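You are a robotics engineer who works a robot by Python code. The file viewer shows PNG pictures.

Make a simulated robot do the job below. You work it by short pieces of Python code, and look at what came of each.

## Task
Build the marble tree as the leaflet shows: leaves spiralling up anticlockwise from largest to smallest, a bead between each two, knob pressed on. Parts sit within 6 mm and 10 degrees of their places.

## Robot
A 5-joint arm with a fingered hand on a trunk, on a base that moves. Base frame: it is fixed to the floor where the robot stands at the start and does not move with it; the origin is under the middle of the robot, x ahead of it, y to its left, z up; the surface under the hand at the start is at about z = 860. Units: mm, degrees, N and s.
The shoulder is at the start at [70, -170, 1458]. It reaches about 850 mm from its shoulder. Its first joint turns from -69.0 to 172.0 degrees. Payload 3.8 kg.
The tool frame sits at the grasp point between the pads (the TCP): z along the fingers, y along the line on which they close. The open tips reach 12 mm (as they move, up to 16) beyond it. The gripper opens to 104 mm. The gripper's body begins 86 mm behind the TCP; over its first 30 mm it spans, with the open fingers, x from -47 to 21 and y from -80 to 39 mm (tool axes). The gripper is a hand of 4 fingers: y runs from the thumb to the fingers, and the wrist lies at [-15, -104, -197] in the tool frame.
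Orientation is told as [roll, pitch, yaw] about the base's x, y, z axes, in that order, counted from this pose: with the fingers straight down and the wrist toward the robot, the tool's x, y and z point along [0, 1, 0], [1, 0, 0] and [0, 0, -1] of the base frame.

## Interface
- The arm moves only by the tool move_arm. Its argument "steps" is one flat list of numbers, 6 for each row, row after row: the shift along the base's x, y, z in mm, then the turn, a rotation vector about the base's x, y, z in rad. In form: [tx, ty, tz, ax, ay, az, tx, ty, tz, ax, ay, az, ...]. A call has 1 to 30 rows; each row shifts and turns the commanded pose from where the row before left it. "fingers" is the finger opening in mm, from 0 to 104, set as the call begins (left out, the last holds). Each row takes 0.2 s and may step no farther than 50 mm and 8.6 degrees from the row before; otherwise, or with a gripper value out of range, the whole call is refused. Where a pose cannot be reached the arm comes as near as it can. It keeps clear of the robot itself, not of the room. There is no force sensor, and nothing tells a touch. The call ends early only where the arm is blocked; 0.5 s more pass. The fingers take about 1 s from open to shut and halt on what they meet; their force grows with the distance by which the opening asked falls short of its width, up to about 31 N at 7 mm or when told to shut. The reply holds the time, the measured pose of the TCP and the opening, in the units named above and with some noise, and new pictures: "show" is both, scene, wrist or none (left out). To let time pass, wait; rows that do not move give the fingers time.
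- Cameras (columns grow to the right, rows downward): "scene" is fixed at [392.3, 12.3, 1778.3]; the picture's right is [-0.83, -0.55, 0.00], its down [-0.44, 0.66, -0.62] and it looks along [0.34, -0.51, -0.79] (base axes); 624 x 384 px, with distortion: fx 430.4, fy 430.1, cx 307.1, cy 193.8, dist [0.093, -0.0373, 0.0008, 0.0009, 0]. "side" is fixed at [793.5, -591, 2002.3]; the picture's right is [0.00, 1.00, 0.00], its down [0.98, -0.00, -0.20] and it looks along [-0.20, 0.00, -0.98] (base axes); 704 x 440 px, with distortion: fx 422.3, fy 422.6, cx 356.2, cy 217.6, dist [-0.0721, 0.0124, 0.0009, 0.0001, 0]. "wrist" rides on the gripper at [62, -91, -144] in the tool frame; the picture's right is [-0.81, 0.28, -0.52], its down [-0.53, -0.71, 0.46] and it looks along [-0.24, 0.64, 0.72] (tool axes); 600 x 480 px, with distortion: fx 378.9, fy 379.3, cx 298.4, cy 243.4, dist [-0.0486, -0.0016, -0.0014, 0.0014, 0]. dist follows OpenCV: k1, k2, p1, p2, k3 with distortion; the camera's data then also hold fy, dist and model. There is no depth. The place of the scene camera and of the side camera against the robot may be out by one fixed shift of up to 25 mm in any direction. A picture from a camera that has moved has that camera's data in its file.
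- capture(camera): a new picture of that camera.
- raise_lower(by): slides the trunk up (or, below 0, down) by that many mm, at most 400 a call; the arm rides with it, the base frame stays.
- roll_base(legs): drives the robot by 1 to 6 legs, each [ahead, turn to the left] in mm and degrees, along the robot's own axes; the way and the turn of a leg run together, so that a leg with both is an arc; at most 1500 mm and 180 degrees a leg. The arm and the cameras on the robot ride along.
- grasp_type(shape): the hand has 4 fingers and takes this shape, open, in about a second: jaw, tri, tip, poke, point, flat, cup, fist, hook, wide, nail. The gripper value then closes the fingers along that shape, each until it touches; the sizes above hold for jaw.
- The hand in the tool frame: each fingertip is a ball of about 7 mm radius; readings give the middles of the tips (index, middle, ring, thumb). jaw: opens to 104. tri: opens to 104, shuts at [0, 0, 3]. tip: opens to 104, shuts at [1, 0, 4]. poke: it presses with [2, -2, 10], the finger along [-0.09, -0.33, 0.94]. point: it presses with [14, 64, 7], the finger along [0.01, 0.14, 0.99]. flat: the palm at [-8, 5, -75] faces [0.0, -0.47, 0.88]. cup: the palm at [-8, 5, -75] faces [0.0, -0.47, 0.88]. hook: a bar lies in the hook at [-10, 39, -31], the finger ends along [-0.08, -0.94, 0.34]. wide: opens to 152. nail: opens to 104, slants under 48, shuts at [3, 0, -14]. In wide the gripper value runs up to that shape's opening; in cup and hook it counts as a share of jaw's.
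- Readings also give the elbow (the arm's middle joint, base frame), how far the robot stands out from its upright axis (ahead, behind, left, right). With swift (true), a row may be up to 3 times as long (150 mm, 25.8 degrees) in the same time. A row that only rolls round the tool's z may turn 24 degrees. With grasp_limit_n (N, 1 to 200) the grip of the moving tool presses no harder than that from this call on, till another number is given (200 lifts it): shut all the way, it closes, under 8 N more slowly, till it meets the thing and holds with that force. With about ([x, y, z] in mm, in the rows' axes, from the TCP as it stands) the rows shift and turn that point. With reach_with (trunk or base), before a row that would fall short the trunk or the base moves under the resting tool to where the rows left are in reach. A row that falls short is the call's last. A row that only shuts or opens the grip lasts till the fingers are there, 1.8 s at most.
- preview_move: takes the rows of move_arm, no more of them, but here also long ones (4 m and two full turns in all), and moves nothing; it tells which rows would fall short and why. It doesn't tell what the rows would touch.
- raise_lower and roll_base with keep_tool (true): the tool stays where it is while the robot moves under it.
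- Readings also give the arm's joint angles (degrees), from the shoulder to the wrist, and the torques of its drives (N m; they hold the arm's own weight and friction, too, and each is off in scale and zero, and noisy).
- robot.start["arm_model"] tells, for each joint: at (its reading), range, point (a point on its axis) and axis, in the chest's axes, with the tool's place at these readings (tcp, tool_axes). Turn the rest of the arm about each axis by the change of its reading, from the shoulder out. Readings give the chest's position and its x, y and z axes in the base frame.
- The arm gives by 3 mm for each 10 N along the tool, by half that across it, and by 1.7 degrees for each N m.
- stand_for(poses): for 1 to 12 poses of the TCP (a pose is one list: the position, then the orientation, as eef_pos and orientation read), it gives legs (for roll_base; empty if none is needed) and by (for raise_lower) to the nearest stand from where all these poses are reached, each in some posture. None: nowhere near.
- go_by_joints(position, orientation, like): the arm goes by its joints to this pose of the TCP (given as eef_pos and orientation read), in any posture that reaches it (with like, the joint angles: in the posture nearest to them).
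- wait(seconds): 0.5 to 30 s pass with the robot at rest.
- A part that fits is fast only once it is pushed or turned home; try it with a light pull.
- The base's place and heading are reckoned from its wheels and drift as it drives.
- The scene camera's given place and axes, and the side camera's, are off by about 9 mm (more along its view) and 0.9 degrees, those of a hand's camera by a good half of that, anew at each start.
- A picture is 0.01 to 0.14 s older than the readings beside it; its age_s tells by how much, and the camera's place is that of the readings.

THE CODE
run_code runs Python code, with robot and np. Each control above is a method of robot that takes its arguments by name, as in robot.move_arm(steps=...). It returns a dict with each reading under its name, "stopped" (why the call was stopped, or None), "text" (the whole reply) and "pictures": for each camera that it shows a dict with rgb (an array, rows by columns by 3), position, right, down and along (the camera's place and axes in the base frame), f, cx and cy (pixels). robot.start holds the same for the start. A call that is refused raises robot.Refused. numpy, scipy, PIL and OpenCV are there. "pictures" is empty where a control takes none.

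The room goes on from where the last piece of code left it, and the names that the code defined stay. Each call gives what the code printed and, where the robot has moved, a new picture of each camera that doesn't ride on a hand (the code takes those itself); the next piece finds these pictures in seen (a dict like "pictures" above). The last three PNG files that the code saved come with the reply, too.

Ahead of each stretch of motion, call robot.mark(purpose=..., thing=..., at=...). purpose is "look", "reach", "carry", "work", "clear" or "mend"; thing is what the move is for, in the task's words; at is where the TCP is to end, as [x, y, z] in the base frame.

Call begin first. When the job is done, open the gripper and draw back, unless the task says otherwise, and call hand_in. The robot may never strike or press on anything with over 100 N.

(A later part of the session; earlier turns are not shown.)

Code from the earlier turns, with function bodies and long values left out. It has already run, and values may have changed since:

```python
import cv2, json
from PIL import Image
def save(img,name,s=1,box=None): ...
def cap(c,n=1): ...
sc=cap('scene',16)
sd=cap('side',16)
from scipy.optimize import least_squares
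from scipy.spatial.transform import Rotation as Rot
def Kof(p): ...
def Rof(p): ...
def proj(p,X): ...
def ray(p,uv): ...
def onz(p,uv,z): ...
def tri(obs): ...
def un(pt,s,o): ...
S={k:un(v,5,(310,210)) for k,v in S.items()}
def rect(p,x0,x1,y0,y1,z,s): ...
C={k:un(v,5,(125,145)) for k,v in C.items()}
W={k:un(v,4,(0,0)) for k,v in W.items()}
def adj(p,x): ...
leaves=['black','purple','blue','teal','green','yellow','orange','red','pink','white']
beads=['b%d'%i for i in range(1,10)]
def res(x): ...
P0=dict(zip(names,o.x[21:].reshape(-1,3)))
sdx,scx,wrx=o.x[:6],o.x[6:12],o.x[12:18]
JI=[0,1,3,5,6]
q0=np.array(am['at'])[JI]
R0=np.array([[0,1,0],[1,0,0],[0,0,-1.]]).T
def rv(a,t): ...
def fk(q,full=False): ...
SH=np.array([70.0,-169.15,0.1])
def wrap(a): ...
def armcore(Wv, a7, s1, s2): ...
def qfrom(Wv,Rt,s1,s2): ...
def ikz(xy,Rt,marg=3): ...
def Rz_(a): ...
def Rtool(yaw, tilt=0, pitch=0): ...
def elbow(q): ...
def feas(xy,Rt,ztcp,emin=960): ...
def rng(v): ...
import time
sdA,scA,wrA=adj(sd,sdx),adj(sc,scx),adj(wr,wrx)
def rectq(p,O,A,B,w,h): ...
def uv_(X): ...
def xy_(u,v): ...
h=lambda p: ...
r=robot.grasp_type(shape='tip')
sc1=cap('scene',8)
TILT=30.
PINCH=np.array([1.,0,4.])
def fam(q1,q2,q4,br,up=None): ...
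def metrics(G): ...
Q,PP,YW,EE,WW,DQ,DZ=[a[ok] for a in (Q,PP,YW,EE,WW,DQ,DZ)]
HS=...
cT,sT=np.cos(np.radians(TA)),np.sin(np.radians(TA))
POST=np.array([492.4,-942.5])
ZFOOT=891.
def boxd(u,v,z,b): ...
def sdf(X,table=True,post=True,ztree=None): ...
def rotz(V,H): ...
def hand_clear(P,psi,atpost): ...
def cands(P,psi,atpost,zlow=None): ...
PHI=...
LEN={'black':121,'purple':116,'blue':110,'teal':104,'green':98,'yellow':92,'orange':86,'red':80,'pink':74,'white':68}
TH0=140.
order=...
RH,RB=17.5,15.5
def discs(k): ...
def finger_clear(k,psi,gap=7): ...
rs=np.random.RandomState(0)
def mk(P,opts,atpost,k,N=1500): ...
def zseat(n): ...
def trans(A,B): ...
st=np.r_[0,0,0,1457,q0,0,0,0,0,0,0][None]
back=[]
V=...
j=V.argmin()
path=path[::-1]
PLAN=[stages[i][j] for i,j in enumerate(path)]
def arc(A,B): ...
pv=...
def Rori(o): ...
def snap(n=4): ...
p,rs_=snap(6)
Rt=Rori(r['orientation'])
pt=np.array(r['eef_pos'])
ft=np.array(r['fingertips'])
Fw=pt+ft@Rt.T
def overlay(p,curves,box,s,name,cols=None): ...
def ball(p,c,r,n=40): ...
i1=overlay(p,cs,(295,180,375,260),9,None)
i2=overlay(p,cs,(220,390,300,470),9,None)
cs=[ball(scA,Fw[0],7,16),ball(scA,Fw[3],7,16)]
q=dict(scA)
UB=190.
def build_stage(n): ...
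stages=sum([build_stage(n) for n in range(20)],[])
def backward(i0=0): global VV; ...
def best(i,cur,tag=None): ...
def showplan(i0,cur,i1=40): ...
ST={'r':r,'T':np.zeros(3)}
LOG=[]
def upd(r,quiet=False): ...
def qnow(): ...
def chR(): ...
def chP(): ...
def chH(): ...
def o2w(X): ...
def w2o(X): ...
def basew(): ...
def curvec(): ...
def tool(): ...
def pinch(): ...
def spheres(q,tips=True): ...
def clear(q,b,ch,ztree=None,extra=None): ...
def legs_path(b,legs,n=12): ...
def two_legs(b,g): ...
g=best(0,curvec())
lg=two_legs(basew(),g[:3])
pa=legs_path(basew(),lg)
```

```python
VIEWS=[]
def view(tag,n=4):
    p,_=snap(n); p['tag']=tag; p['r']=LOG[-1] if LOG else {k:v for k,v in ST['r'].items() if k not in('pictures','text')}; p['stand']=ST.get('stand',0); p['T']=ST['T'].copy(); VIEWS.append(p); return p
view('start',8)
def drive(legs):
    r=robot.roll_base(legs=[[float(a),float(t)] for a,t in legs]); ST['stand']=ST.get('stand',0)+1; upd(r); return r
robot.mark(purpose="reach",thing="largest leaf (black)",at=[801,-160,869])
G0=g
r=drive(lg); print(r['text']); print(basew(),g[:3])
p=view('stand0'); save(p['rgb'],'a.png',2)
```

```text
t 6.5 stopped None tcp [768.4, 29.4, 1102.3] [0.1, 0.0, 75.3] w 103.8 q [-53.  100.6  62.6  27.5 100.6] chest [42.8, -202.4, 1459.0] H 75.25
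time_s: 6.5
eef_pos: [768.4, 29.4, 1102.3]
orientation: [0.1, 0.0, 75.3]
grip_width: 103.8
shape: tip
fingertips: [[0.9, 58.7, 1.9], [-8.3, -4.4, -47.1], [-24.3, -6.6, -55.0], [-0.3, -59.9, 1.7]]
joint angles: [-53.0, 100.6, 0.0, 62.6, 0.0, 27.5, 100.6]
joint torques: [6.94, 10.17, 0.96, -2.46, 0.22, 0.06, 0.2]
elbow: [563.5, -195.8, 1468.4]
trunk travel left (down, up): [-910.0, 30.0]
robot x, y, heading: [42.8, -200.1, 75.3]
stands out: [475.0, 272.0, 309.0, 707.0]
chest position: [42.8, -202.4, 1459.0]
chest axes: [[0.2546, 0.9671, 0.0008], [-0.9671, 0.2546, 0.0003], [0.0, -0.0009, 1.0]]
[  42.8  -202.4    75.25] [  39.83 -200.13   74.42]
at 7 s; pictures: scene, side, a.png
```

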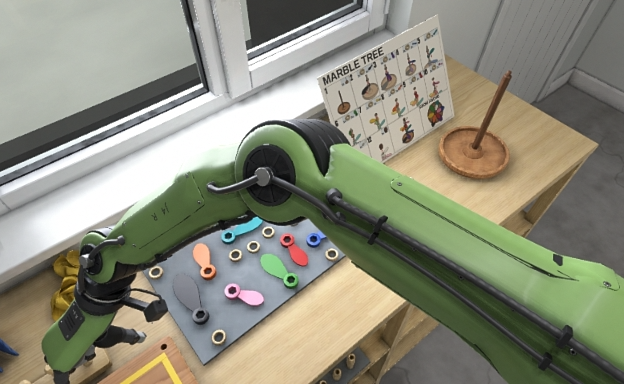

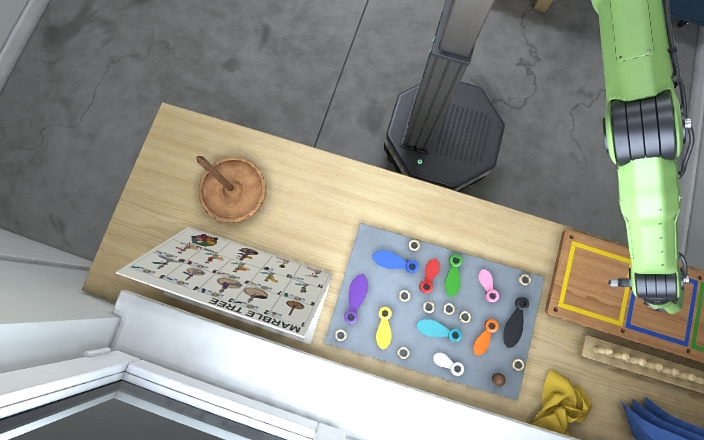

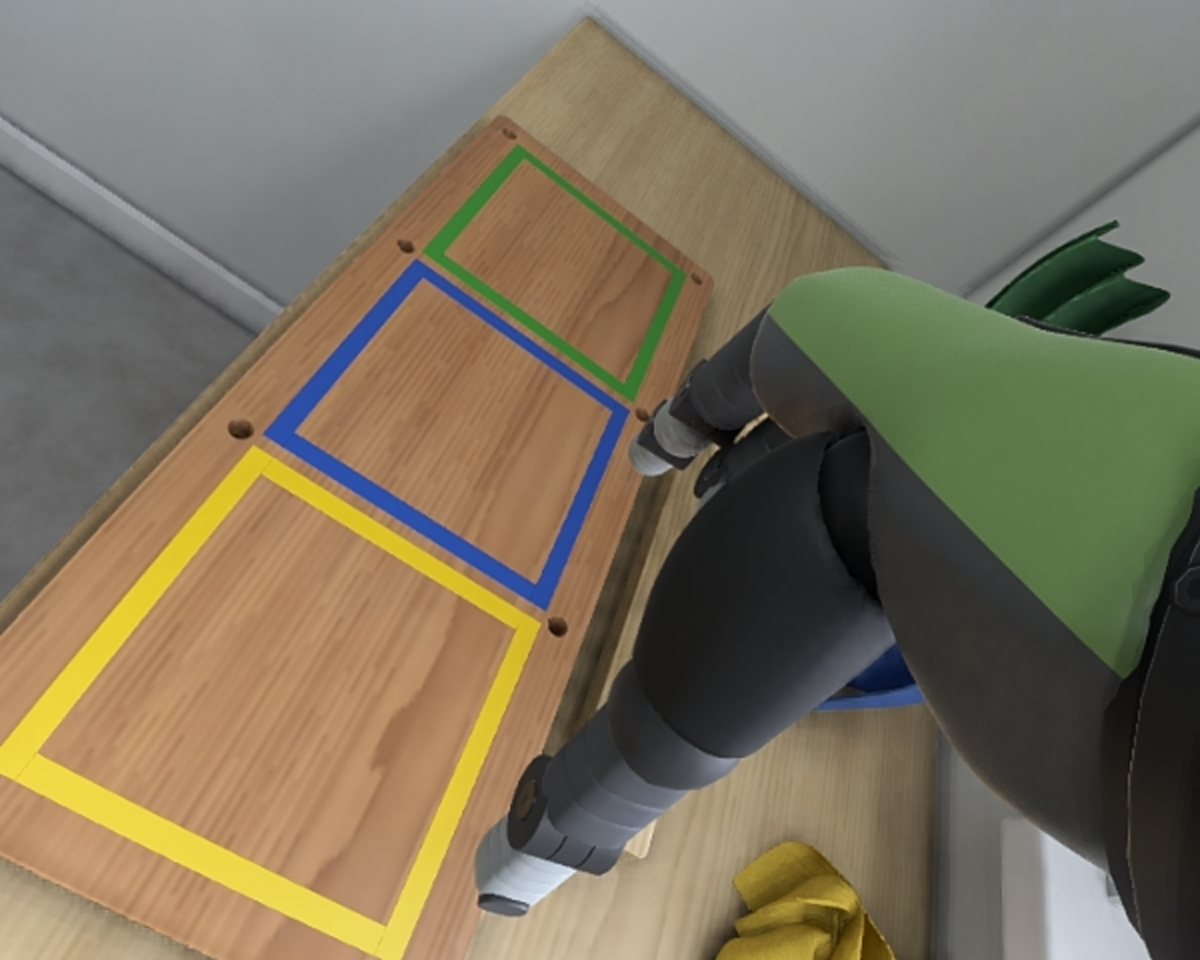

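```python
def camtool(p):
    r=p['r']; Rt=Rori(r['orientation']); return Rt.T@(p['position']-np.array(r['eef_pos'])),Rof(p)@Rt
for p in VIEWS: a,b=camtool(p); print(a,b.round(4).ravel().tolist())
def model_err():
    p,R=fk(qnow()); pm,Rm=tool(); return chP()+chR()@p-pm, np.degrees(Rot.from_matrix(chR()@R@Rm.T).as_rotvec())
print(model_err())
def solve(Po,psi_o,qref,tilt=TILT,pitch=0):
    """pinch xy and yaw in odometry frame -> q nearest to qref, pinch z rel. chest"""
    H=chH(); R=Rtool(psi_o-H,tilt,pitch); xy=rotz(np.array(Po[:2])-chP()[:2],-H)-(R@PINCH)[:2]
    s=ikz(xy,R,1)
    if not s: return None,None
    q,z=min(s,key=lambda a:np.abs(a[0]-qref).max()); return q,z+(R@PINCH)[2]
def rows_from(poses,p0,R0_):
    rows=[]
    for p,R in poses:
        rows.append(np.r_[p-p0,Rot.from_matrix(R@R0_.T).as_rotvec()]); p0,R0_=p,R
    return np.array(rows)
def qrows(qs,vmax=42,wmax=7.8,nmin=1,qstart=None):
    """rows along joint-space way points (list), eased"""
    qa=qnow() if qstart is None else qstart; K=np.array([qa]+list(qs)); CR=chR()
    D=np.r_[0,np.cumsum(np.linalg.norm(np.diff(K,axis=0),axis=1)+1e-6)]
    if len(K)>2:
        from scipy.interpolate import PchipInterpolator
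        f=PchipInterpolator(D,K)
    else: f=lambda s:K[0]+np.outer(s/D[-1],K[1]-K[0])
    s=np.linspace(0,D[-1],121); qq=f(s); F=[fk(q) for q in qq]
    w=np.array([max(np.linalg.norm(b[0]-a[0])/vmax,np.degrees(Rot.from_matrix(b[1]@a[1].T).magnitude())/wmax,np.abs(y-x).max()/9) for a,b,x,y in zip(F,F[1:],qq,qq[1:])])+1e-9
    Wc=np.r_[0,np.cumsum(w)]; n=max(nmin,int(np.ceil(Wc[-1]+(2 if Wc[-1]>2 else 0))))
    v=np.minimum(1,np.minimum(np.arange(n)+0.7,n-np.arange(n)-0.3)/2.2); tt=np.cumsum(v)/v.sum()*Wc[-1]
    qk=f(np.interp(tt,Wc,s)); ps=[(CR@p,CR@R) for p,R in map(fk,qk)]; p0,Rr=fk(qa)
    return rows_from(ps,CR@p0,CR@Rr),qk
q1,z1=solve(P0['black'],G0[9],G0[4:9]); print(q1,z1,chP()[2]+z1)
rows,qk=qrows([q1]); print(len(rows),np.linalg.norm(rows[:,:3],axis=1).max(),np.degrees(np.linalg.norm(rows[:,3:],axis=1)).max())
print(np.array([rotz(fk(q)[0],chH())+chP() for q in qk]).round())
print(robot.preview_move(steps=rows[:30].ravel().tolist())['text'])
```

```text
[  62.86  -91.59 -143.9 ] [-0.8109, 0.2736, -0.5173, -0.5314, -0.7146, 0.455, -0.2452, 0.6439, 0.7248]
[  64.06  -90.56 -143.19] [-0.8107, 0.2728, -0.5179, -0.5316, -0.7137, 0.4561, -0.2452, 0.6451, 0.7237]
(array([-1.06,  0.12,  1.04]), array([ 0.02, -0.04,  0.01]))
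[ 20.76  44.84  23.19 -74.39 157.89] -531.4714750198459 927.5285249801541
26 40.04511082944036 7.491223847984809
[[ 776.   29. 1107.]
 [ 796.   27. 1115.]
 [ 821.   23. 1125.]
 [ 845.   16. 1135.]
 [ 868.    6. 1144.]
 [ 889.   -5. 1152.]
 [ 909.  -18. 1158.]
 [ 926.  -33. 1163.]
 [ 941.  -49. 1165.]
 [ 954.  -67. 1166.]
 [ 965.  -85. 1164.]
 [ 973. -103. 1159.]
 [ 979. -121. 1152.]
 [ 982. -139. 1143.]
 [ 982. -156. 1131.]
 [ 979. -171. 1116.]
 [ 973. -184. 1099.]
 [ 964. -195. 1081.]
 [ 951. -203. 1060.]
 [ 935. -207. 1038.]
 [ 916. -207. 1015.]
 [ 892. -203.  992.]
 [ 864. -194.  969.]
 [ 833. -179.  948.]
 [ 809. -165.  935.]
 [ 798. -159.  931.]]
every row is in reach
fingertips at the last pose, as now bent (base frame): [[790.0, -215.0, 928.0], [769.0, -148.0, 966.0], [752.0, -142.0, 965.0], [811.0, -99.0, 928.0]]
at 7 s; pictures: scene, side
```

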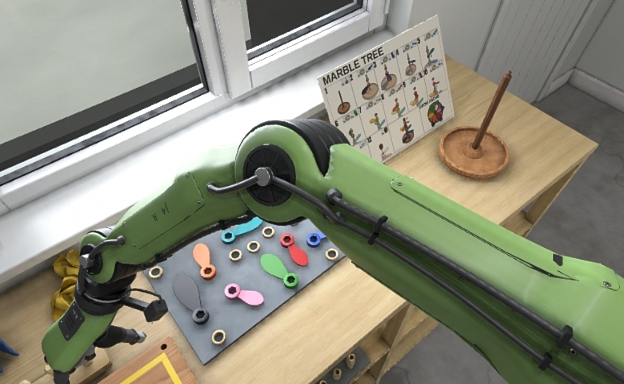

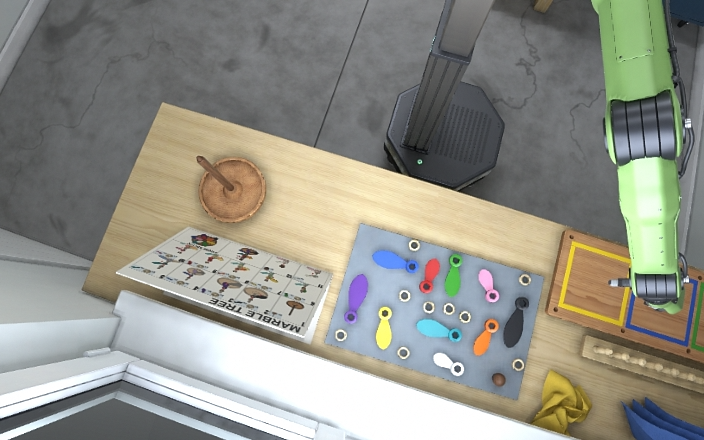

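```python
def moveq(qs,fingers=None,lim=None,quiet=False,**kw):
    rows,qk=qrows(qs,**kw)
    for i in range(0,len(rows),30):
        part=rows[i:i+30].ravel().tolist(); pv=robot.preview_move(steps=part)['text']
        if not pv.startswith('every row'): print('PREVIEW',pv); raise RuntimeError('short')
        a=dict(steps=part)
        if fingers is not None: a['fingers']=float(fingers)
        if lim is not None: a['grasp_limit_n']=lim
        r=upd(robot.move_arm(**a),quiet)
        if r['stopped']: raise RuntimeError(r['text'])
    ST['qc']=np.array(qs[-1]); return r
def trunk(by,quiet=False):
    r=upd(robot.raise_lower(by=float(by)),quiet)
    if r['stopped']: raise RuntimeError(r['text'])
    return r
r=moveq([q1],fingers=52); print(r['text']); print(q1,model_err())
p=view('black hover'); save(p['rgb'],'a.png',2)
for p in VIEWS: print(p['position'],camtool(p)[0])
```

```text
t 12.1 stopped None tcp [797.2, -158.3, 928.2] [30.1, 0.1, -100.7] w 51.1 q [ 20.6  44.8  23.1 -74.2 158.1] chest [43.4, -200.9, 1458.5] H 75.25
time_s: 12.1
eef_pos: [797.2, -158.3, 928.2]
orientation: [30.1, 0.1, -100.7]
grip_width: 51.1
shape: tip
fingertips: [[-0.4, 31.8, 3.9], [-8.3, -4.4, -47.1], [-24.3, -6.6, -55.0], [-0.2, -34.1, 3.5]]
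joint angles: [20.6, 44.8, 0.0, 23.1, 0.0, -74.2, 158.1]
joint torques: [7.44, 13.7, 1.04, 3.67, 0.22, -0.22, 0.14]
elbow: [484.9, -129.4, 1241.8]
joints allow a turn about the tool's z of: [0.0, 0.0]
trunk travel left (down, up): [-910.0, 30.0]
robot x, y, heading: [42.8, -200.1, 75.2]
stands out: [388.0, 272.0, 309.0, 735.0]
chest position: [43.4, -200.9, 1458.5]
chest axes: [[0.2546, 0.967, 0.0], [-0.967, 0.2546, 0.0002], [0.0002, 0.0, 1.0]]
[ 20.76  44.84  23.19 -74.39 157.89] (array([ 1.22, -0.75,  0.82]), array([-0.1 ,  0.01,  0.03]))
[ 316.3 -580.2 1245.4] [  62.86  -91.59 -143.9 ]
[ 683.7  -42.  1245.6] [  64.06  -90.56 -143.19]
[ 797.5  -64.8 1085.2] [  63.89  -92.2  -144.25]
at 12 s; pictures: scene, side, a.png
```

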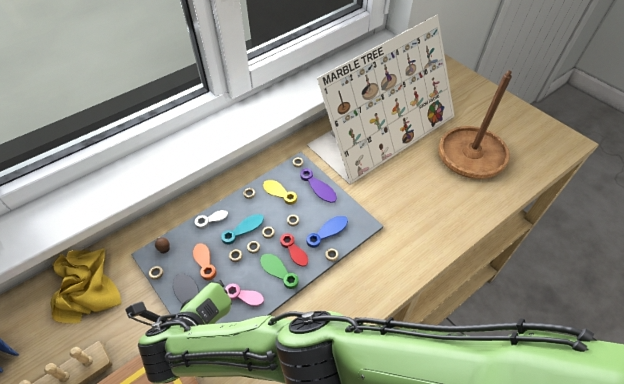

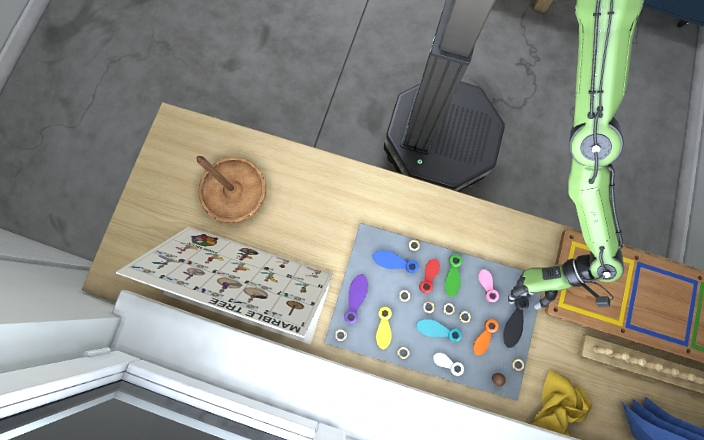

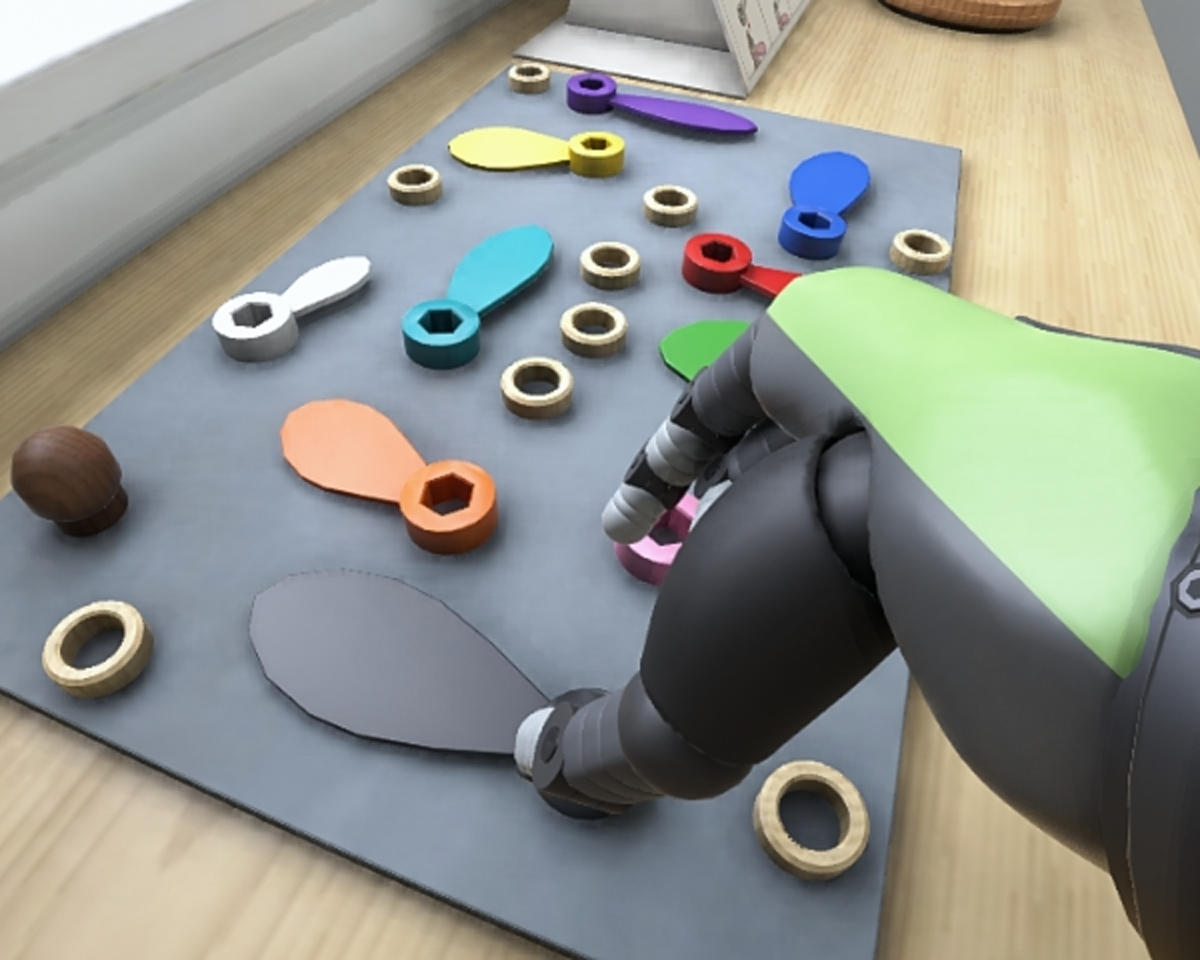

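```python
p=view('black hover',12); VIEWS.pop(-2)
def crop(p,box,s): return cv2.resize(np.clip(p['rgb'][box[1]:box[3],box[0]:box[2]],0,255).astype(np.uint8),None,fx=s,fy=s,interpolation=cv2.INTER_CUBIC)
Image.fromarray(np.vstack([np.hstack([crop(p,(190,215,260,285),8),crop(p,(370,375,440,445),8),crop(p,(0,205,70,275),8)]),np.hstack([crop(p,(100,125,170,195),8),crop(p,(15,290,85,360),8),crop(p,(255,340,325,410),8)])])).save('a.png')
print(sdf(np.array([[797,-158,928.]])))
```

```text
[50.]
at 12 s; pictures: a.png
```

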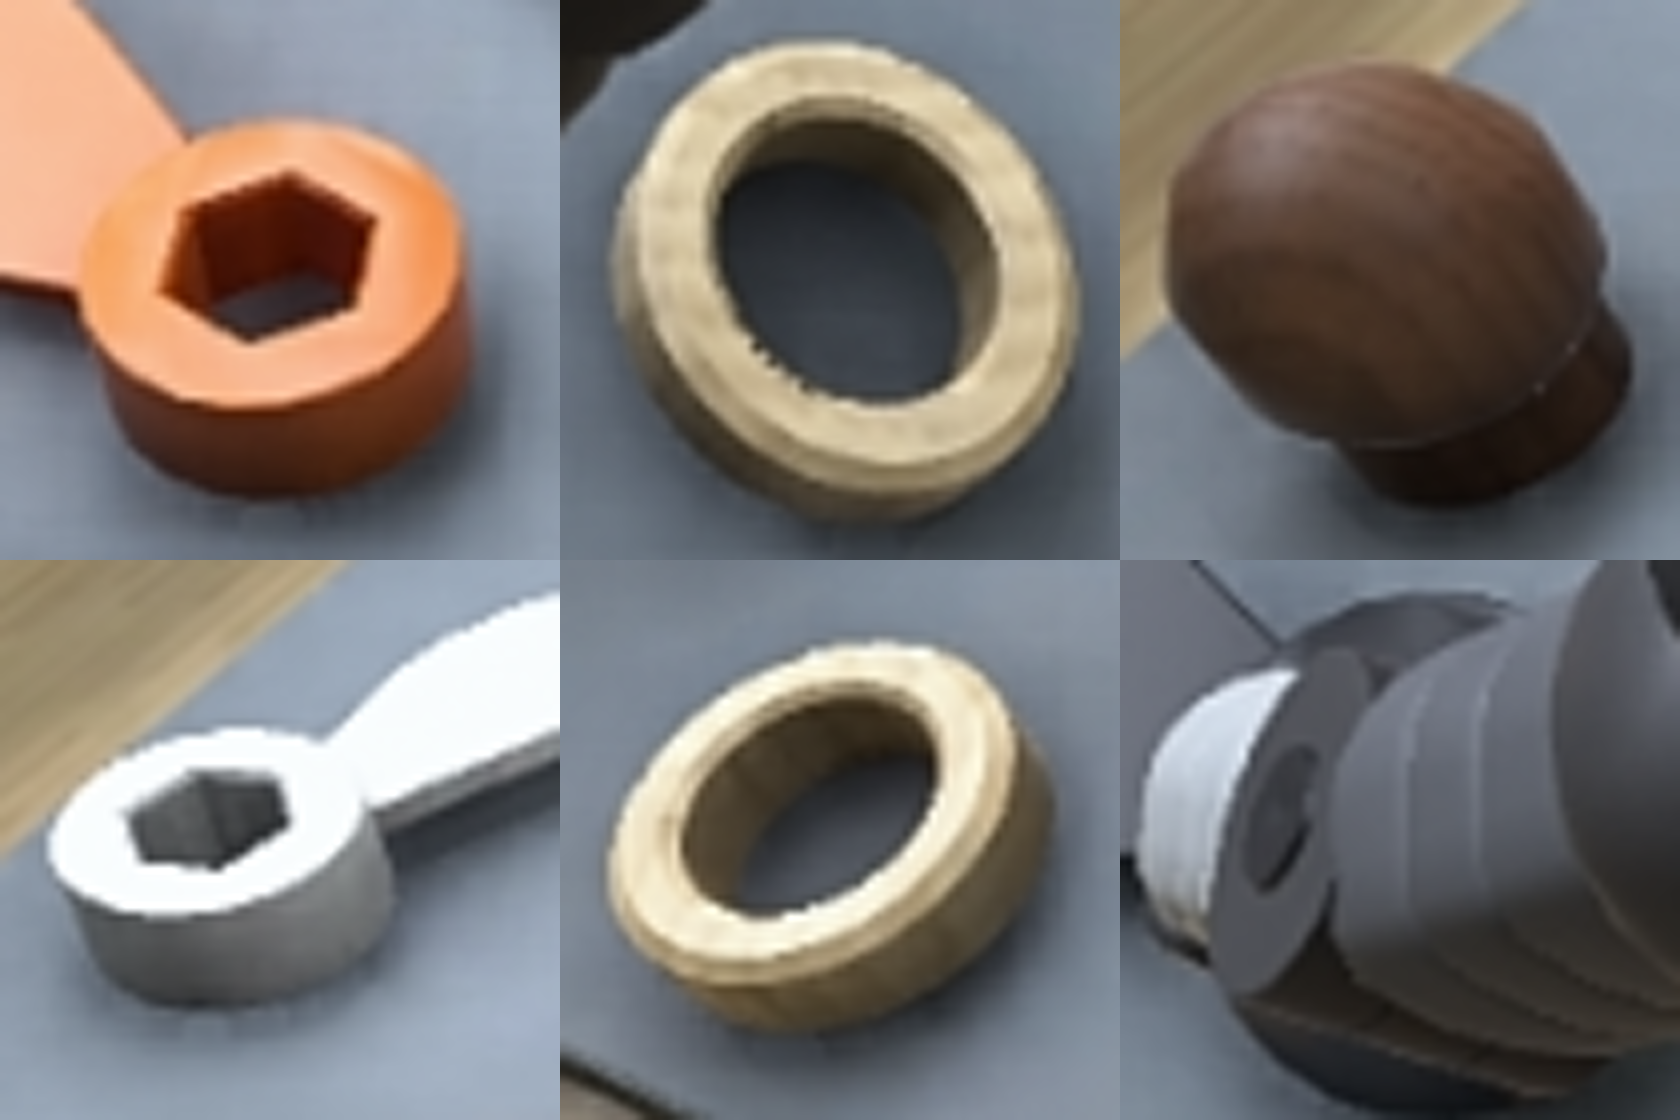

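```python
from scipy.ndimage import map_coordinates, gaussian_filter
def pmask(poly):
    m=np.zeros((480,600),np.uint8); cv2.fillPoly(m,[(np.array(poly)/2).astype(np.int32)],1); return cv2.dilate(m,np.ones((9,9)))>0
M52=pmask([(1200,340),(1020,312),(850,262),(785,282),(740,335),(690,380),(640,440),(598,510),(610,545),(660,560),(640,660),(560,690),(510,730),(515,780),(570,820),(700,805),(760,775),(890,660),(960,780),(1100,870),(1140,960),(1200,960)])
M104=pmask([(1200,340),(1020,312),(850,262),(785,282),(740,335),(660,410),(622,460),(650,482),(690,500),(630,660),(530,755),(470,860),(480,915),(530,918),(620,870),(740,770),(890,655),(960,780),(1100,870),(1140,960),(1200,960)])
def mask_of(p): return p.get('mask',M104 if p['r']['grip_width']>80 else M52)
HE=np.zeros(6)
def camw(p,he=None,T=None):
    he=HE if he is None else he; T=p['T'] if T is None else T
    R=Rof(p); pos=p['position']+R.T@he[:3]; R=Rot.from_rotvec(np.radians(he[3:])).as_matrix()@R
    Rw=Rz_(T[2]); R=R@Rw.T; q=dict(p); q['position']=Rw@pos+np.r_[T[:2],0]; q['right'],q['down'],q['along']=R; return q
def circ(c,r,z,a):
    a=np.radians(a); return np.c_[c[0]+r*np.cos(a),c[1]+r*np.sin(a),np.full(len(a),z)],np.c_[-np.sin(a),np.cos(a),0*a]
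def hexa(c,r,z,phi,ts=(0.2,0.35,0.5,0.65,0.8)):
    a=np.radians(phi+60*np.arange(7)); V=np.c_[c[0]+r*np.cos(a),c[1]+r*np.sin(a),np.full(7,z)]; t=np.array(ts)[None,:,None]
    D=(V[1:]-V[:-1])[:,None]; return (V[:-1,None]+t*D).reshape(-1,3),np.repeat(D[:,0]/r,len(ts),0)
def seg(a,b,n,m=0.03):
    t=np.linspace(m,1-m,n)[:,None]; a=np.array(a,float);b=np.array(b,float); return a+t*(b-a),np.tile((b-a)/np.linalg.norm(b-a),(n,1))
def cat(L): return np.concatenate([l[0] for l in L]),np.concatenate([l[1] for l in L])
GM=dict(zmat=860.4,hh=15.,hb=10.,rh=10.3,Rh=17.5,ra=10.5,rb=9.6,Rb=15.5)
def partcurves(k,c,az,g,z0=None,bottom=True):
    z0=g['zmat'] if z0 is None else z0
    if k in leaves:
        L=[hexa(c,g['rh'],z0+g['hh'],c[2]),circ(c,g['Rh'],z0+g['hh'],c[2]+np.linspace(40,320,24))]
        if bottom: L.append(circ(c,g['Rh'],z0,az+np.linspace(-50,50,7)))
    else:
        L=[circ(c,g['ra'],z0+g['hb'],az+np.linspace(-70,70,12)),circ(c,g['rb'],z0+g['hb']-1,az+180+np.linspace(-70,70,12)),circ(c,g['Rb'],z0+g['hb']-1.5,az+np.linspace(-90,90,14))]
        if bottom: L.append(circ(c,g['Rb']-0.5,z0+0.8,az+np.linspace(-50,50,7)))
    return cat(L)
def find_edges(cam,X,Tn,w,mask=None,gmin=6,sig=None):
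    uv=proj(cam,X); t=proj(cam,X+Tn*0.2)-uv; t/=np.linalg.norm(t,axis=1)[:,None]+1e-12; n=np.c_[-t[:,1],t[:,0]]
    img=cam['rgb']; s=np.arange(-w-1,w+1.01,0.25); pts=uv[:,None]+s[None,:,None]*n[:,None]; prof=0
    for o in(-0.8,0,0.8):
        pp=pts+o*t[:,None]; prof=prof+cv2.remap(np.ascontiguousarray(img,np.float32),np.clip(pp[...,0],-99,9999).astype(np.float32),np.clip(pp[...,1],-99,9999).astype(np.float32),cv2.INTER_CUBIC,borderMode=cv2.BORDER_REPLICATE)/3
    G_=np.linalg.norm(prof[:,4:]-prof[:,:-4],axis=2); s2=s[2:-2]; Gw=G_*np.exp(-0.5*(s2/(sig or 1.2*w))**2)
    i=np.clip(Gw.argmax(1),1,len(s2)-2); ar=np.arange(len(i))
    for _ in range(2): i=np.clip(i+(G_[ar,i+1]>G_[ar,i])-1*(G_[ar,i-1]>G_[ar,i]),1,len(s2)-2)
    a,b,c=G_[ar,i-1],G_[ar,i],G_[ar,i+1]; off=s2[i]+0.25*np.clip(0.5*(a-c)/np.minimum(a-2*b+c,-1e-6),-1,1)
    Hh,Ww=img.shape[:2]; ok=(b>gmin)&(b>=a)&(b>=c)&(uv[:,0]>3)&(uv[:,0]<Ww-4)&(uv[:,1]>3)&(uv[:,1]<Hh-4)&((X-cam['position'])@Rof(cam)[2]>30)
    cc=(X-cam['position'])@Rof(cam).T; ok&=np.hypot(cc[:,0],cc[:,1])<1.25*cc[:,2]
    if mask is not None: ok&=~mask[np.clip(uv[:,1],0,Hh-1).astype(int),np.clip(uv[:,0],0,Ww-1).astype(int)]
    return uv+off[:,None]*n,n,ok
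# point matches for a first alignment
W2={'b9':(529,71),'purple':(591,84),'yellow':(597,143),'b8':(414,177),'b2':(670,198),'blue':(813,219),'b1':(921,244),'red':(717,250),'b3':(610,257),'b4':(593,320),'teal':(440,319),'white':(253,313),'b5':(537,379),'orange':(449,491),'b7':(95,640),'b6':(811,814)}
W2={k:un(v,2,(0,0)) for k,v in W2.items()}
v0,v2=VIEWS[0],VIEWS[-1]
o=least_squares(lambda T:np.concatenate([proj(camw(v2,T=T),P0[k])[0]-W2[k] for k in W2]),np.zeros(3)); print(o.x,o.fun.round(1))
print(onz(camw(v2),[W2['b6'],W2['b7'],W2['b5']],870.7))
```

```text
[ 5.46 16.38 -1.49] [-0.   5.3 -0.1  4.5 -0.5  4.1  1.3  3.8 -0.6  4.1 -2.1  4.3 -3.   4.  -0.7  3.3 -0.7  3.4 -0.2  2.9  1.   2.4  1.7  1.4 -0.2  1.5  0.3  0.5  3.4 -3.3 -1.9
 -6.8]
[[ 736.14 -140.12  870.7 ]
 [ 959.55 -168.13  870.7 ]
 [ 838.32 -311.54  870.7 ]]
at 12 s; pictures: none, as the robot has not moved
```

```python
parts=leaves+beads
MC=['m1','m2','m3','m4']
GK=['zmat','hh','hb','rh','Rh','ra','rb','Rb']
# nominal mount from the readings
def mount():
    A=[camtool(p) for p in VIEWS]; t=np.mean([a for a,b in A],0); u,s,vt=np.linalg.svd(np.mean([b for a,b in A],0)); return t,u@vt
MT,MR=mount(); print(MT)
def cam_tool(he=None):
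    q=dict(VIEWS[0]); q['position']=MT; q['right'],q['down'],q['along']=MR; return camw(q,he,np.zeros(3))
PM={k:np.r_[P0[k][:2],PHI.get(k,0)] for k in parts}
MAT=np.r_[np.mean([P0[k][:2] for k in MC],0),73.5,522,332]
def matcorners(m,z): return np.array([np.r_[m[:2]+rotz([a*m[3]/2,b*m[4]/2],m[2]),z] for a,b in[(-1,-1),(-1,1),(1,1),(1,-1)]])
print(matcorners(MAT,860))
EXN=['knob','tip','L1','L2','L3','L4','foot']; EX={k:P0[k].copy() for k in EXN}
TS_={0:np.zeros(3),1:o.x.copy()}
def pack(): return np.r_[HE,sdx,scx,[GM[k] for k in GK],MAT,np.concatenate([PM[k] for k in parts]),np.concatenate([EX[k] for k in EXN]),np.concatenate([TS_[s] for s in sorted(TS_) if s])]
def unpack(x):
    d={}; d['he'],d['sd'],d['sc']=x[:6],x[6:12],x[12:18]; d['g']=dict(zip(GK,x[18:26])); d['mat']=x[26:31]; i=31
    d['pm']={k:x[i+3*j:i+3*j+3] for j,k in enumerate(parts)}; i+=3*len(parts)
    d['ex']={k:x[i+3*j:i+3*j+3] for j,k in enumerate(EXN)}; i+=3*len(EXN)
    d['T']={0:np.zeros(3)}; 
    for j,s in enumerate([s for s in sorted(TS_) if s]): d['T'][s]=x[i+3*j:i+3*j+3]
    return d
def point(d,k):
    g=d['g']
    if k in leaves: return np.r_[d['pm'][k][:2],g['zmat']+g['hh']]
    if k in beads: return np.r_[d['pm'][k][:2],g['zmat']+g['hb']-0.3]
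    if k in MC: return matcorners(d['mat'],g['zmat'])[MC.index(k)]
    return d['ex'][k]
def scene_curves(d,cam,present,az=None):
    out={}
    for k in present:
        c=d['pm'][k]; a=np.degrees(np.arctan2(*(cam['position'][:2]-c[:2])[::-1])) if az is None else az[k]
        out[k]=partcurves(k,c,a,d['g'])
    m=matcorners(d['mat'],d['g']['zmat']); L=[]
    for i in range(4):
        a,b=m[i],m[(i+1)%4]; e=b-a; nrm=np.array([e[1],-e[0]])*(-1)
        if (cam['position'][:2]-a[:2])@nrm<0: L.append(seg(a,b,25))
    if L: out['mat']=cat(L)
    return out
def ba(views,pts,ws,fingers=()):
    global HE,sdx,scx,GM,MAT,PM,EX
    x=pack(); x00=x.copy()
    for w in ws:
        d=unpack(x); E=[]
        if w:
            for p in views:
                cam=camw(p,d['he'],d['T'][p['stand']]); pres=p.get('present',parts)
                az={k:np.degrees(np.arctan2(*(cam['position'][:2]-d['pm'][k][:2])[::-1])) for k in pres}
                X,Tn=cat(list(scene_curves(d,cam,pres,az).values())); E.append((p,pres,az,cam)+find_edges(cam,X,Tn,w,mask_of(p)))
        def res(x):
            d=unpack(x); r=[]
            for cam,D in ((adj(sd,d['sd']),S),(adj(sc,d['sc']),C)):
                ks=list(D); r.append(((proj(cam,[point(d,k) for k in ks])-np.array([D[k] for k in ks]))/np.array([0.3 if k[0] not in 'Lmf' else 0.6 for k in ks])[:,None]).ravel())
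            for p,D in pts:
                ks=list(D); r.append(((proj(camw(p,d['he'],d['T'][p['stand']]),[point(d,k) for k in ks])-np.array([D[k] for k in ks]))/1.0).ravel())
            for p,pres,az,cam0,e,n,ok in E:
                X,_=cat(list(scene_curves(d,cam0,pres,az).values())); r.append((((proj(camw(p,d['he'],d['T'][p['stand']]),X)-e)*n).sum(1)/0.6)[ok])
            for f,uv,sg in fingers: r.append((proj(cam_tool(d['he']),f)[0]-uv)/sg)
            r+=[d['he'][:3]/3,d['he'][3:]/0.4,d['sd'][:3]/15,d['sd'][3:]/0.6,d['sc'][:3]/15,d['sc'][3:]/0.6,(x[18:26]-[860,15,10,10.3,17.5,10.5,9.6,15.5])/[20,2,2,1,1,1,1,1],(x[31:]-x00[31:])/50]
            return np.concatenate(r)
        o=least_squares(res,x,loss='soft_l1',x_scale='jac',max_nfev=25); x=o.x; print('w',w,'cost',round(o.cost,1),len(o.fun))
    d=unpack(x); HE,sdx,scx,GM,MAT,PM,EX=d['he'],d['sd'],d['sc'],d['g'],d['mat'],d['pm'],d['ex']; TS_.update(d['T'])
    sg=np.sqrt(np.diag(np.linalg.inv(o.jac.T@o.jac))); print('HE',HE,sg[:6]); print({k:round(float(v),2) for k,v in GM.items()},sg[18:26]); print('MAT',MAT,'T',TS_,sdx,scx)
    return d
t=time.time(); d=ba([v0,v2],[(v0,W),(v2,W2)],[0,2.5,1.5,1.2]); print(time.time()-t)
for k in parts: print(k,PM[k],end='; ')
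print(EX)
for p,nm in((v0,'a.png'),(v2,'b.png')):
    cam=camw(p,HE,TS_[p['stand']]); cs=[proj(cam,c[0]) for c in scene_curves(d,cam,parts).values()]; ft=np.array(p['r']['fingertips'])
    cs+=[ball(cam_tool(),ft[0],7),ball(cam_tool(),ft[3],7)]
    overlay(p,cs,(0,0,480,480) if p is v2 else (0,0,400,480),3,nm)
```

```text
[  63.6   -91.45 -143.78]
[[ 900.91 -683.49  860.  ]
 [ 582.58 -589.19  860.  ]
 [ 730.84  -88.69  860.  ]
 [1049.17 -182.98  860.  ]]
w 0 cost 16.7 295
w 2.5 cost 397.0 1848
w 1.5 cost 268.3 1844
w 1.2 cost 247.7 1852
HE [ 3.03  1.13 -0.17  0.56  0.45  0.06] [3.01 3.16 2.83 0.04 0.12 0.14]
{'zmat': 863.85, 'hh': 14.17, 'hb': 10.8, 'rh': 9.9, 'Rh': 16.69, 'ra': 10.09, 'rb': 9.89, 'Rb': 14.95} [3.88 0.15 0.13 0.1  0.15 0.12 0.13 0.15]
MAT [ 814.64 -390.94   73.56  519.22  329.26] T {0: array([0., 0., 0.]), 1: array([ 7.39,  7.46, -1.82])} [ -0.64 -22.65  -0.94   0.44  -0.36   0.16] [ 16.61 -13.79   3.17   1.01   0.46   0.45]
75.61648321151733
black [ 800.02 -165.56  -20.6 ]; purple [ 833.69 -619.55  166.81]; blue [ 702.57 -457.54 -105.48]; teal [ 880.06 -349.26 -108.62]; green [ 686.01 -339.81   -9.48]; yellow [ 824.01 -530.61    0.09]; orange [ 857.48 -251.65  -29.39]; red [ 755.21 -420.92  159.89]; pink [ 779.62 -245.81 -163.8 ]; white [ 964.41 -345.75 -119.27]; b1 [ 644.69 -449.87    0.  ]; b2 [ 778.68 -478.46   -0.  ]; b3 [ 808.77 -415.04    0.  ]; b4 [ 813.15 -361.9    -0.  ]; b5 [ 833.93 -319.94    0.  ]; b6 [ 737.82 -151.83   -0.  ]; b7 [ 957.33 -184.83   -0.  ]; b8 [ 923.98 -483.77   -0.  ]; b9 [ 879.73 -645.5    -0.  ]; {'knob': array([ 992.06, -241.77,  883.83]), 'tip': array([ 492.38, -943.86, 1146.18]), 'L1': array([ 865.6 , -713.88, 1120.71]), 'L2': array([  738.03, -1114.55,  1122.19]), 'L3': array([  593.3 , -1068.94,   862.31]), 'L4': array([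 719.88, -667.5 ,  858.76]), 'foot': array([ 492.16, -948.31,  893.38])}
at 12 s; pictures: a.png, b.png
```

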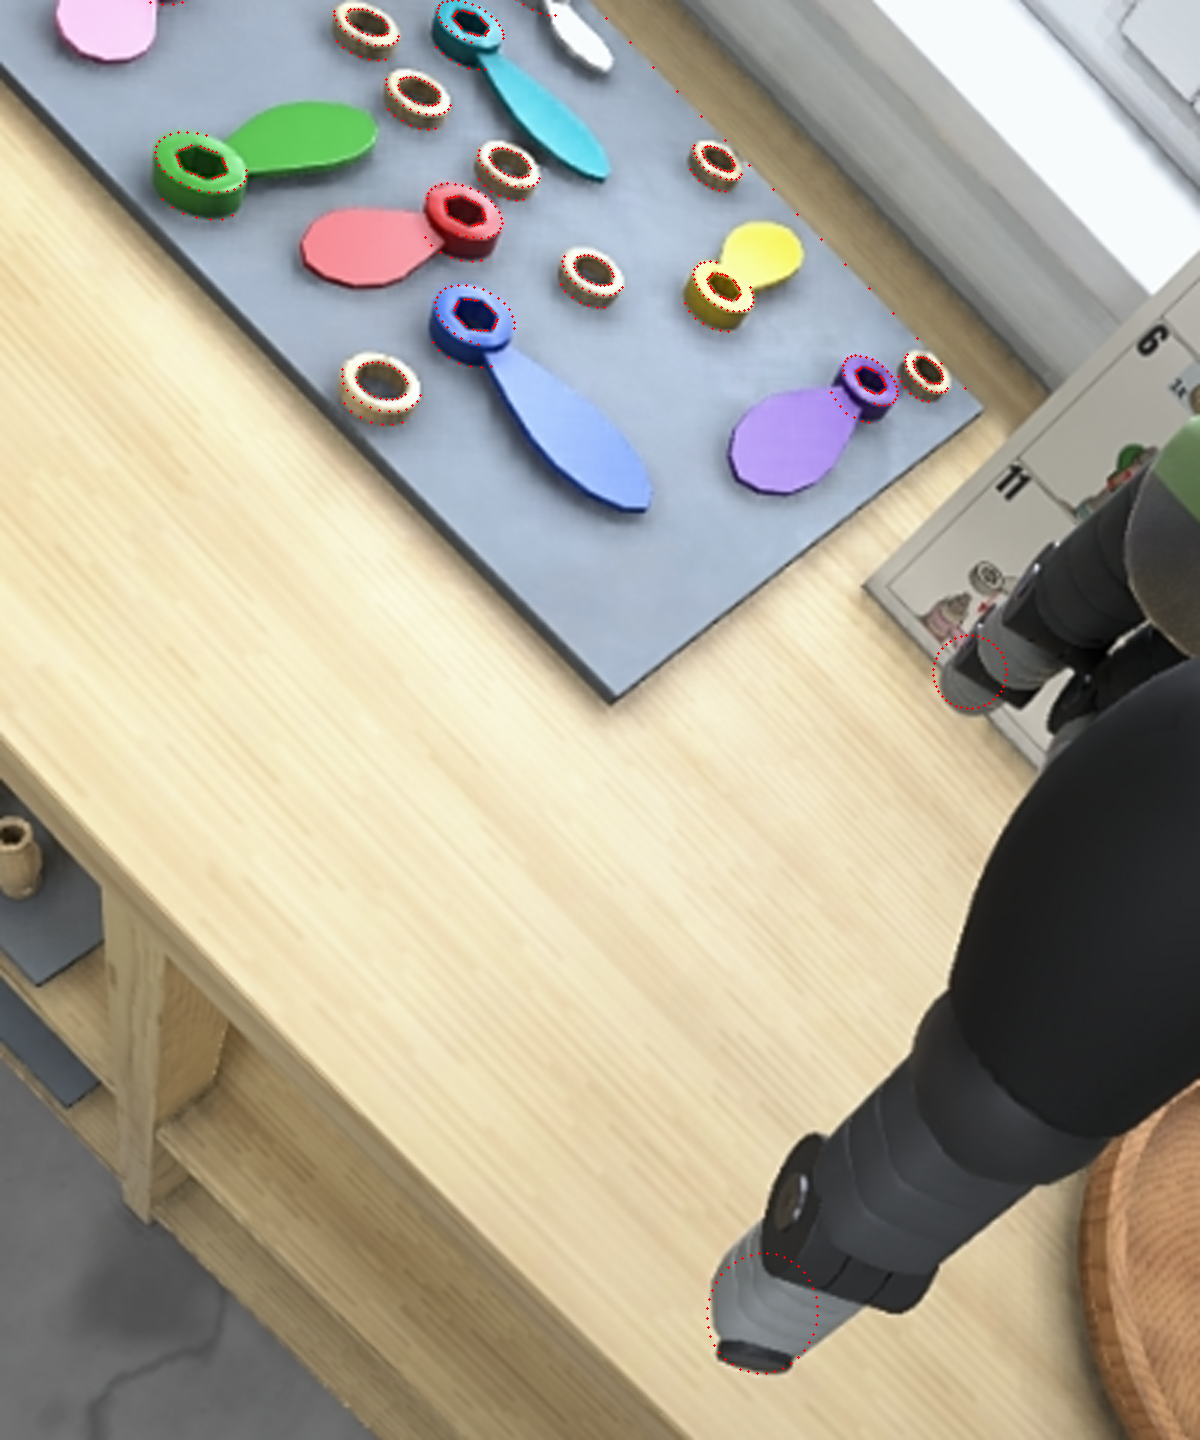

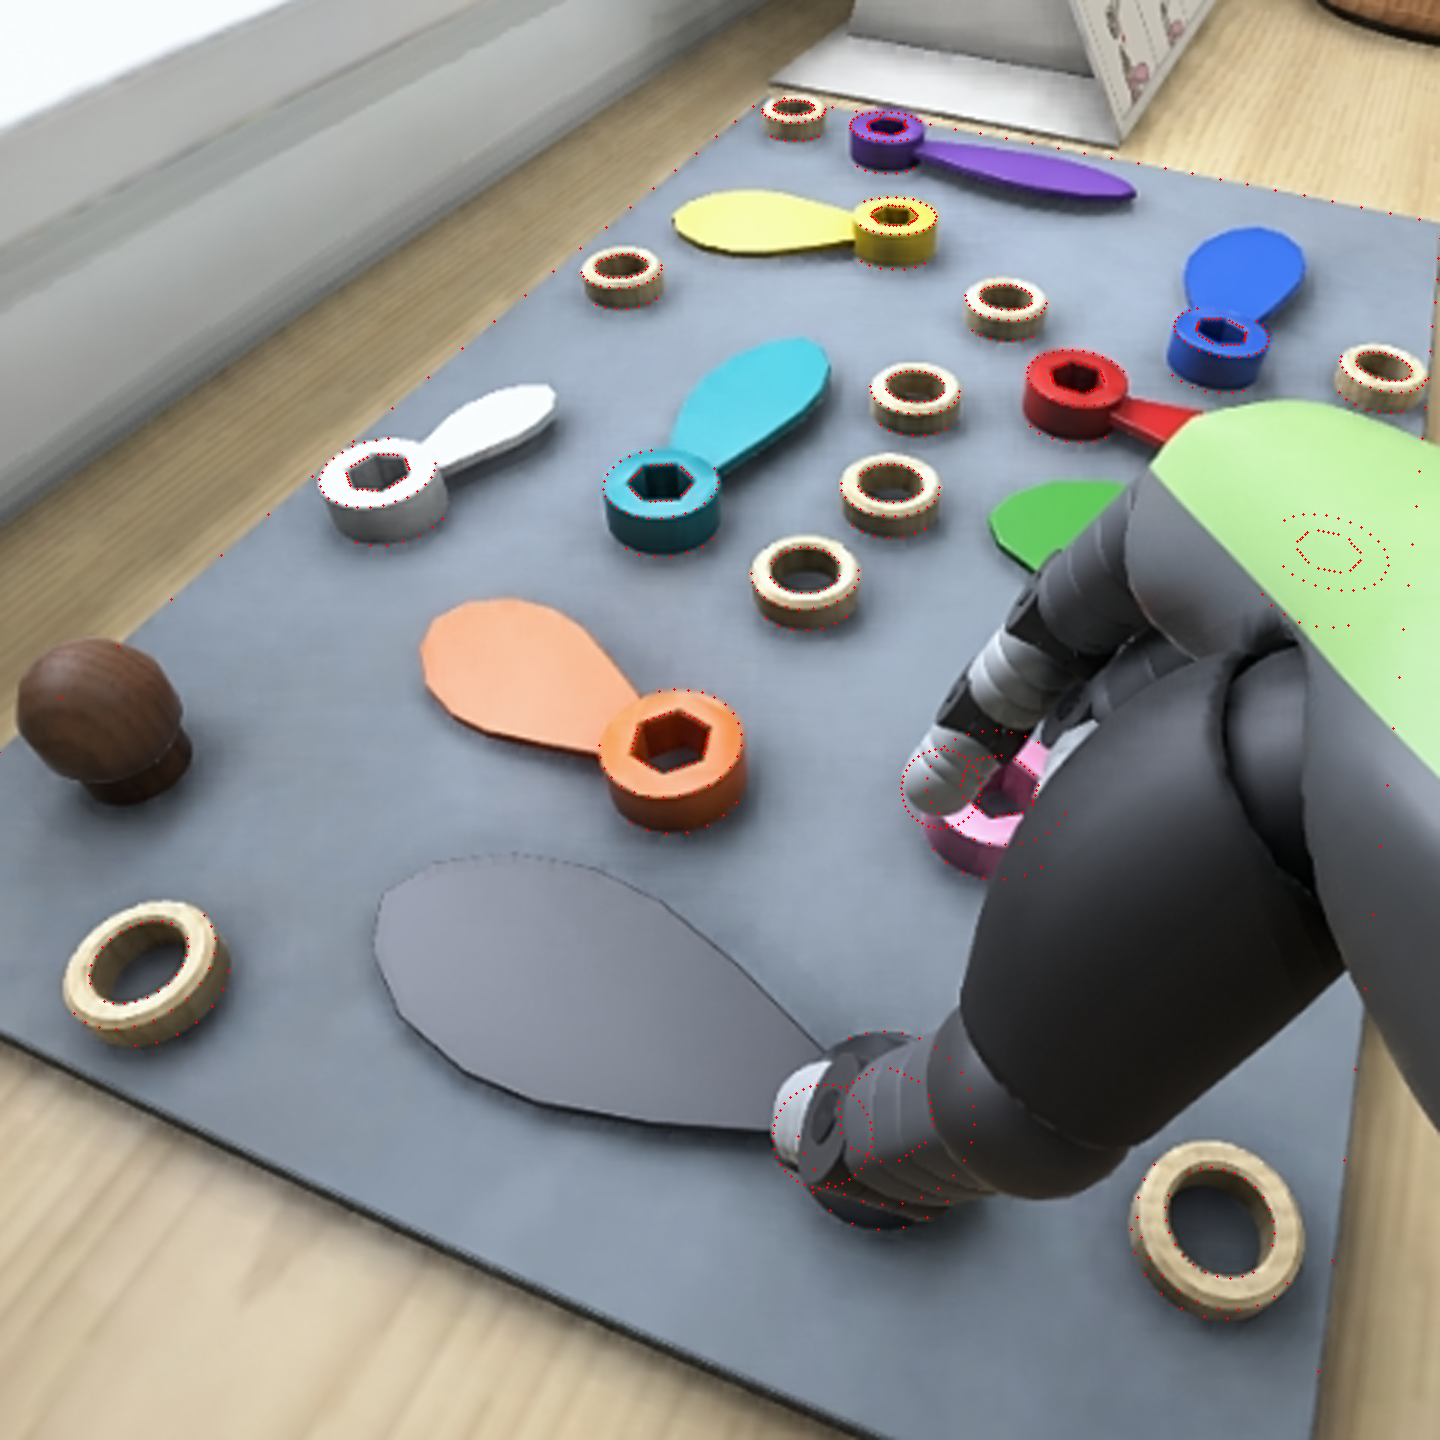

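```python
ST['T']=TS_[1].copy(); v2['T']=ST['T'].copy(); PINCH=np.array([0.5,-0.4,4.0])
for k in parts: P0[k]=np.r_[PM[k][:2],878]
P0['knob']=EX['knob'].copy(); POST=np.array([492.3,-946.])
def toolcam(p):
    """tool pose (odometry frame) from the camera's place in a picture"""
    Rt=Rof(p).T@MR; return p['position']-Rt@MT,Rt
def pose_now(p=None):
    if p is None: p=robot.capture(camera='wrist')['pictures']['wrist']
    return toolcam(p)
def yaw_of(R): return np.degrees(np.arctan2(R[1,1],R[0,1]))
def tp_of(R):
    up=R.T@[0,0,1.]; return np.degrees(np.arctan2(up[0],-up[2])),np.degrees(np.arcsin(up[1]))
def correction(Po,psi_o,pt=None,tilt=TILT,pitch=0):
    """joints that bring tool point pt over Po (odometry) at yaw psi_o; model offset taken from the present pose"""
    pt=PINCH if pt is None else pt
    pm,Rm=pose_now(); qa=qnow(); H=chH(); Rc=Rz_(H); pf,Rf=fk(qa); off=pm+Rm@pt-Rc@(pf+Rf@pt)
    R=Rtool(psi_o-H,tilt,pitch); xy=rotz(np.array(Po[:2])-off[:2],-H)-(R@pt)[:2]
    s=ikz(xy,R,1)
    if not s: return None,None
    q,z=min(s,key=lambda a:np.abs(a[0]-qa).max()); return q,off[2]+z+(R@pt)[2]
tgt=w2o(P0['black']); psi=G0[9]-ST['T'][2]
pm,Rm=pose_now(); print(pm+Rm@PINCH,yaw_of(Rm),tp_of(Rm),'target',tgt,psi)
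q,z=correction(tgt,psi); print(q,z)
moveq([q]); pm,Rm=pose_now(); pp=pm+Rm@PINCH; print(pp,yaw_of(Rm),tp_of(Rm))
trunk(878-pp[2]); p=view('black low',8); pm,Rm=pose_now(p); print(pm+Rm@PINCH,yaw_of(Rm),tp_of(Rm))
cam=camw(p); cs=[proj(cam,c[0]) for c in scene_curves(d,cam,parts).values()]; ft=np.array(p['r']['fingertips']); print(ft)
cs+=[ball(cam_tool(),ft[0],7),ball(cam_tool(),ft[3],7)]
overlay(p,cs,(0,100,480,480),3,'a.png')
```

```text
[ 800.18 -157.6   925.54] -100.54603875375878 (np.float64(30.135657477846074), np.float64(-0.11211026261476688)) target [ 797.71 -147.83  878.  ] -98.7845570700416
[ 19.11  44.29  26.33 -75.16 157.8 ] 923.3831556497474
t 12.8 stopped None tcp [797.1, -148.3, 927.7] [30.1, 0.3, -98.6] w 51.1 q [ 19.3  44.3  26.2 -74.9 157.8] chest [43.3, -201.0, 1458.5] H 75.25
[ 798.86 -147.14  921.99] -98.58804944596758 (np.float64(30.046367936931144), np.float64(-0.24752323880618526))
t 13.7 stopped None tcp [796.7, -148.5, 883.4] [30.1, 0.2, -98.6] w 51.1 q [ 19.4  44.4  26.2 -75.  157.7] chest [43.1, -201.1, 1413.6] H 75.24
[ 799.29 -148.99  878.63] -98.69271182870912 (np.float64(29.92865917076433), np.float64(-0.06960095394980866))
[[ -0.4  31.8   3.9]
 [ -8.3  -4.4 -47.1]
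 [-24.3  -6.6 -55. ]
 [ -0.2 -34.1   3.5]]
at 14 s; pictures: scene, side, a.png
```

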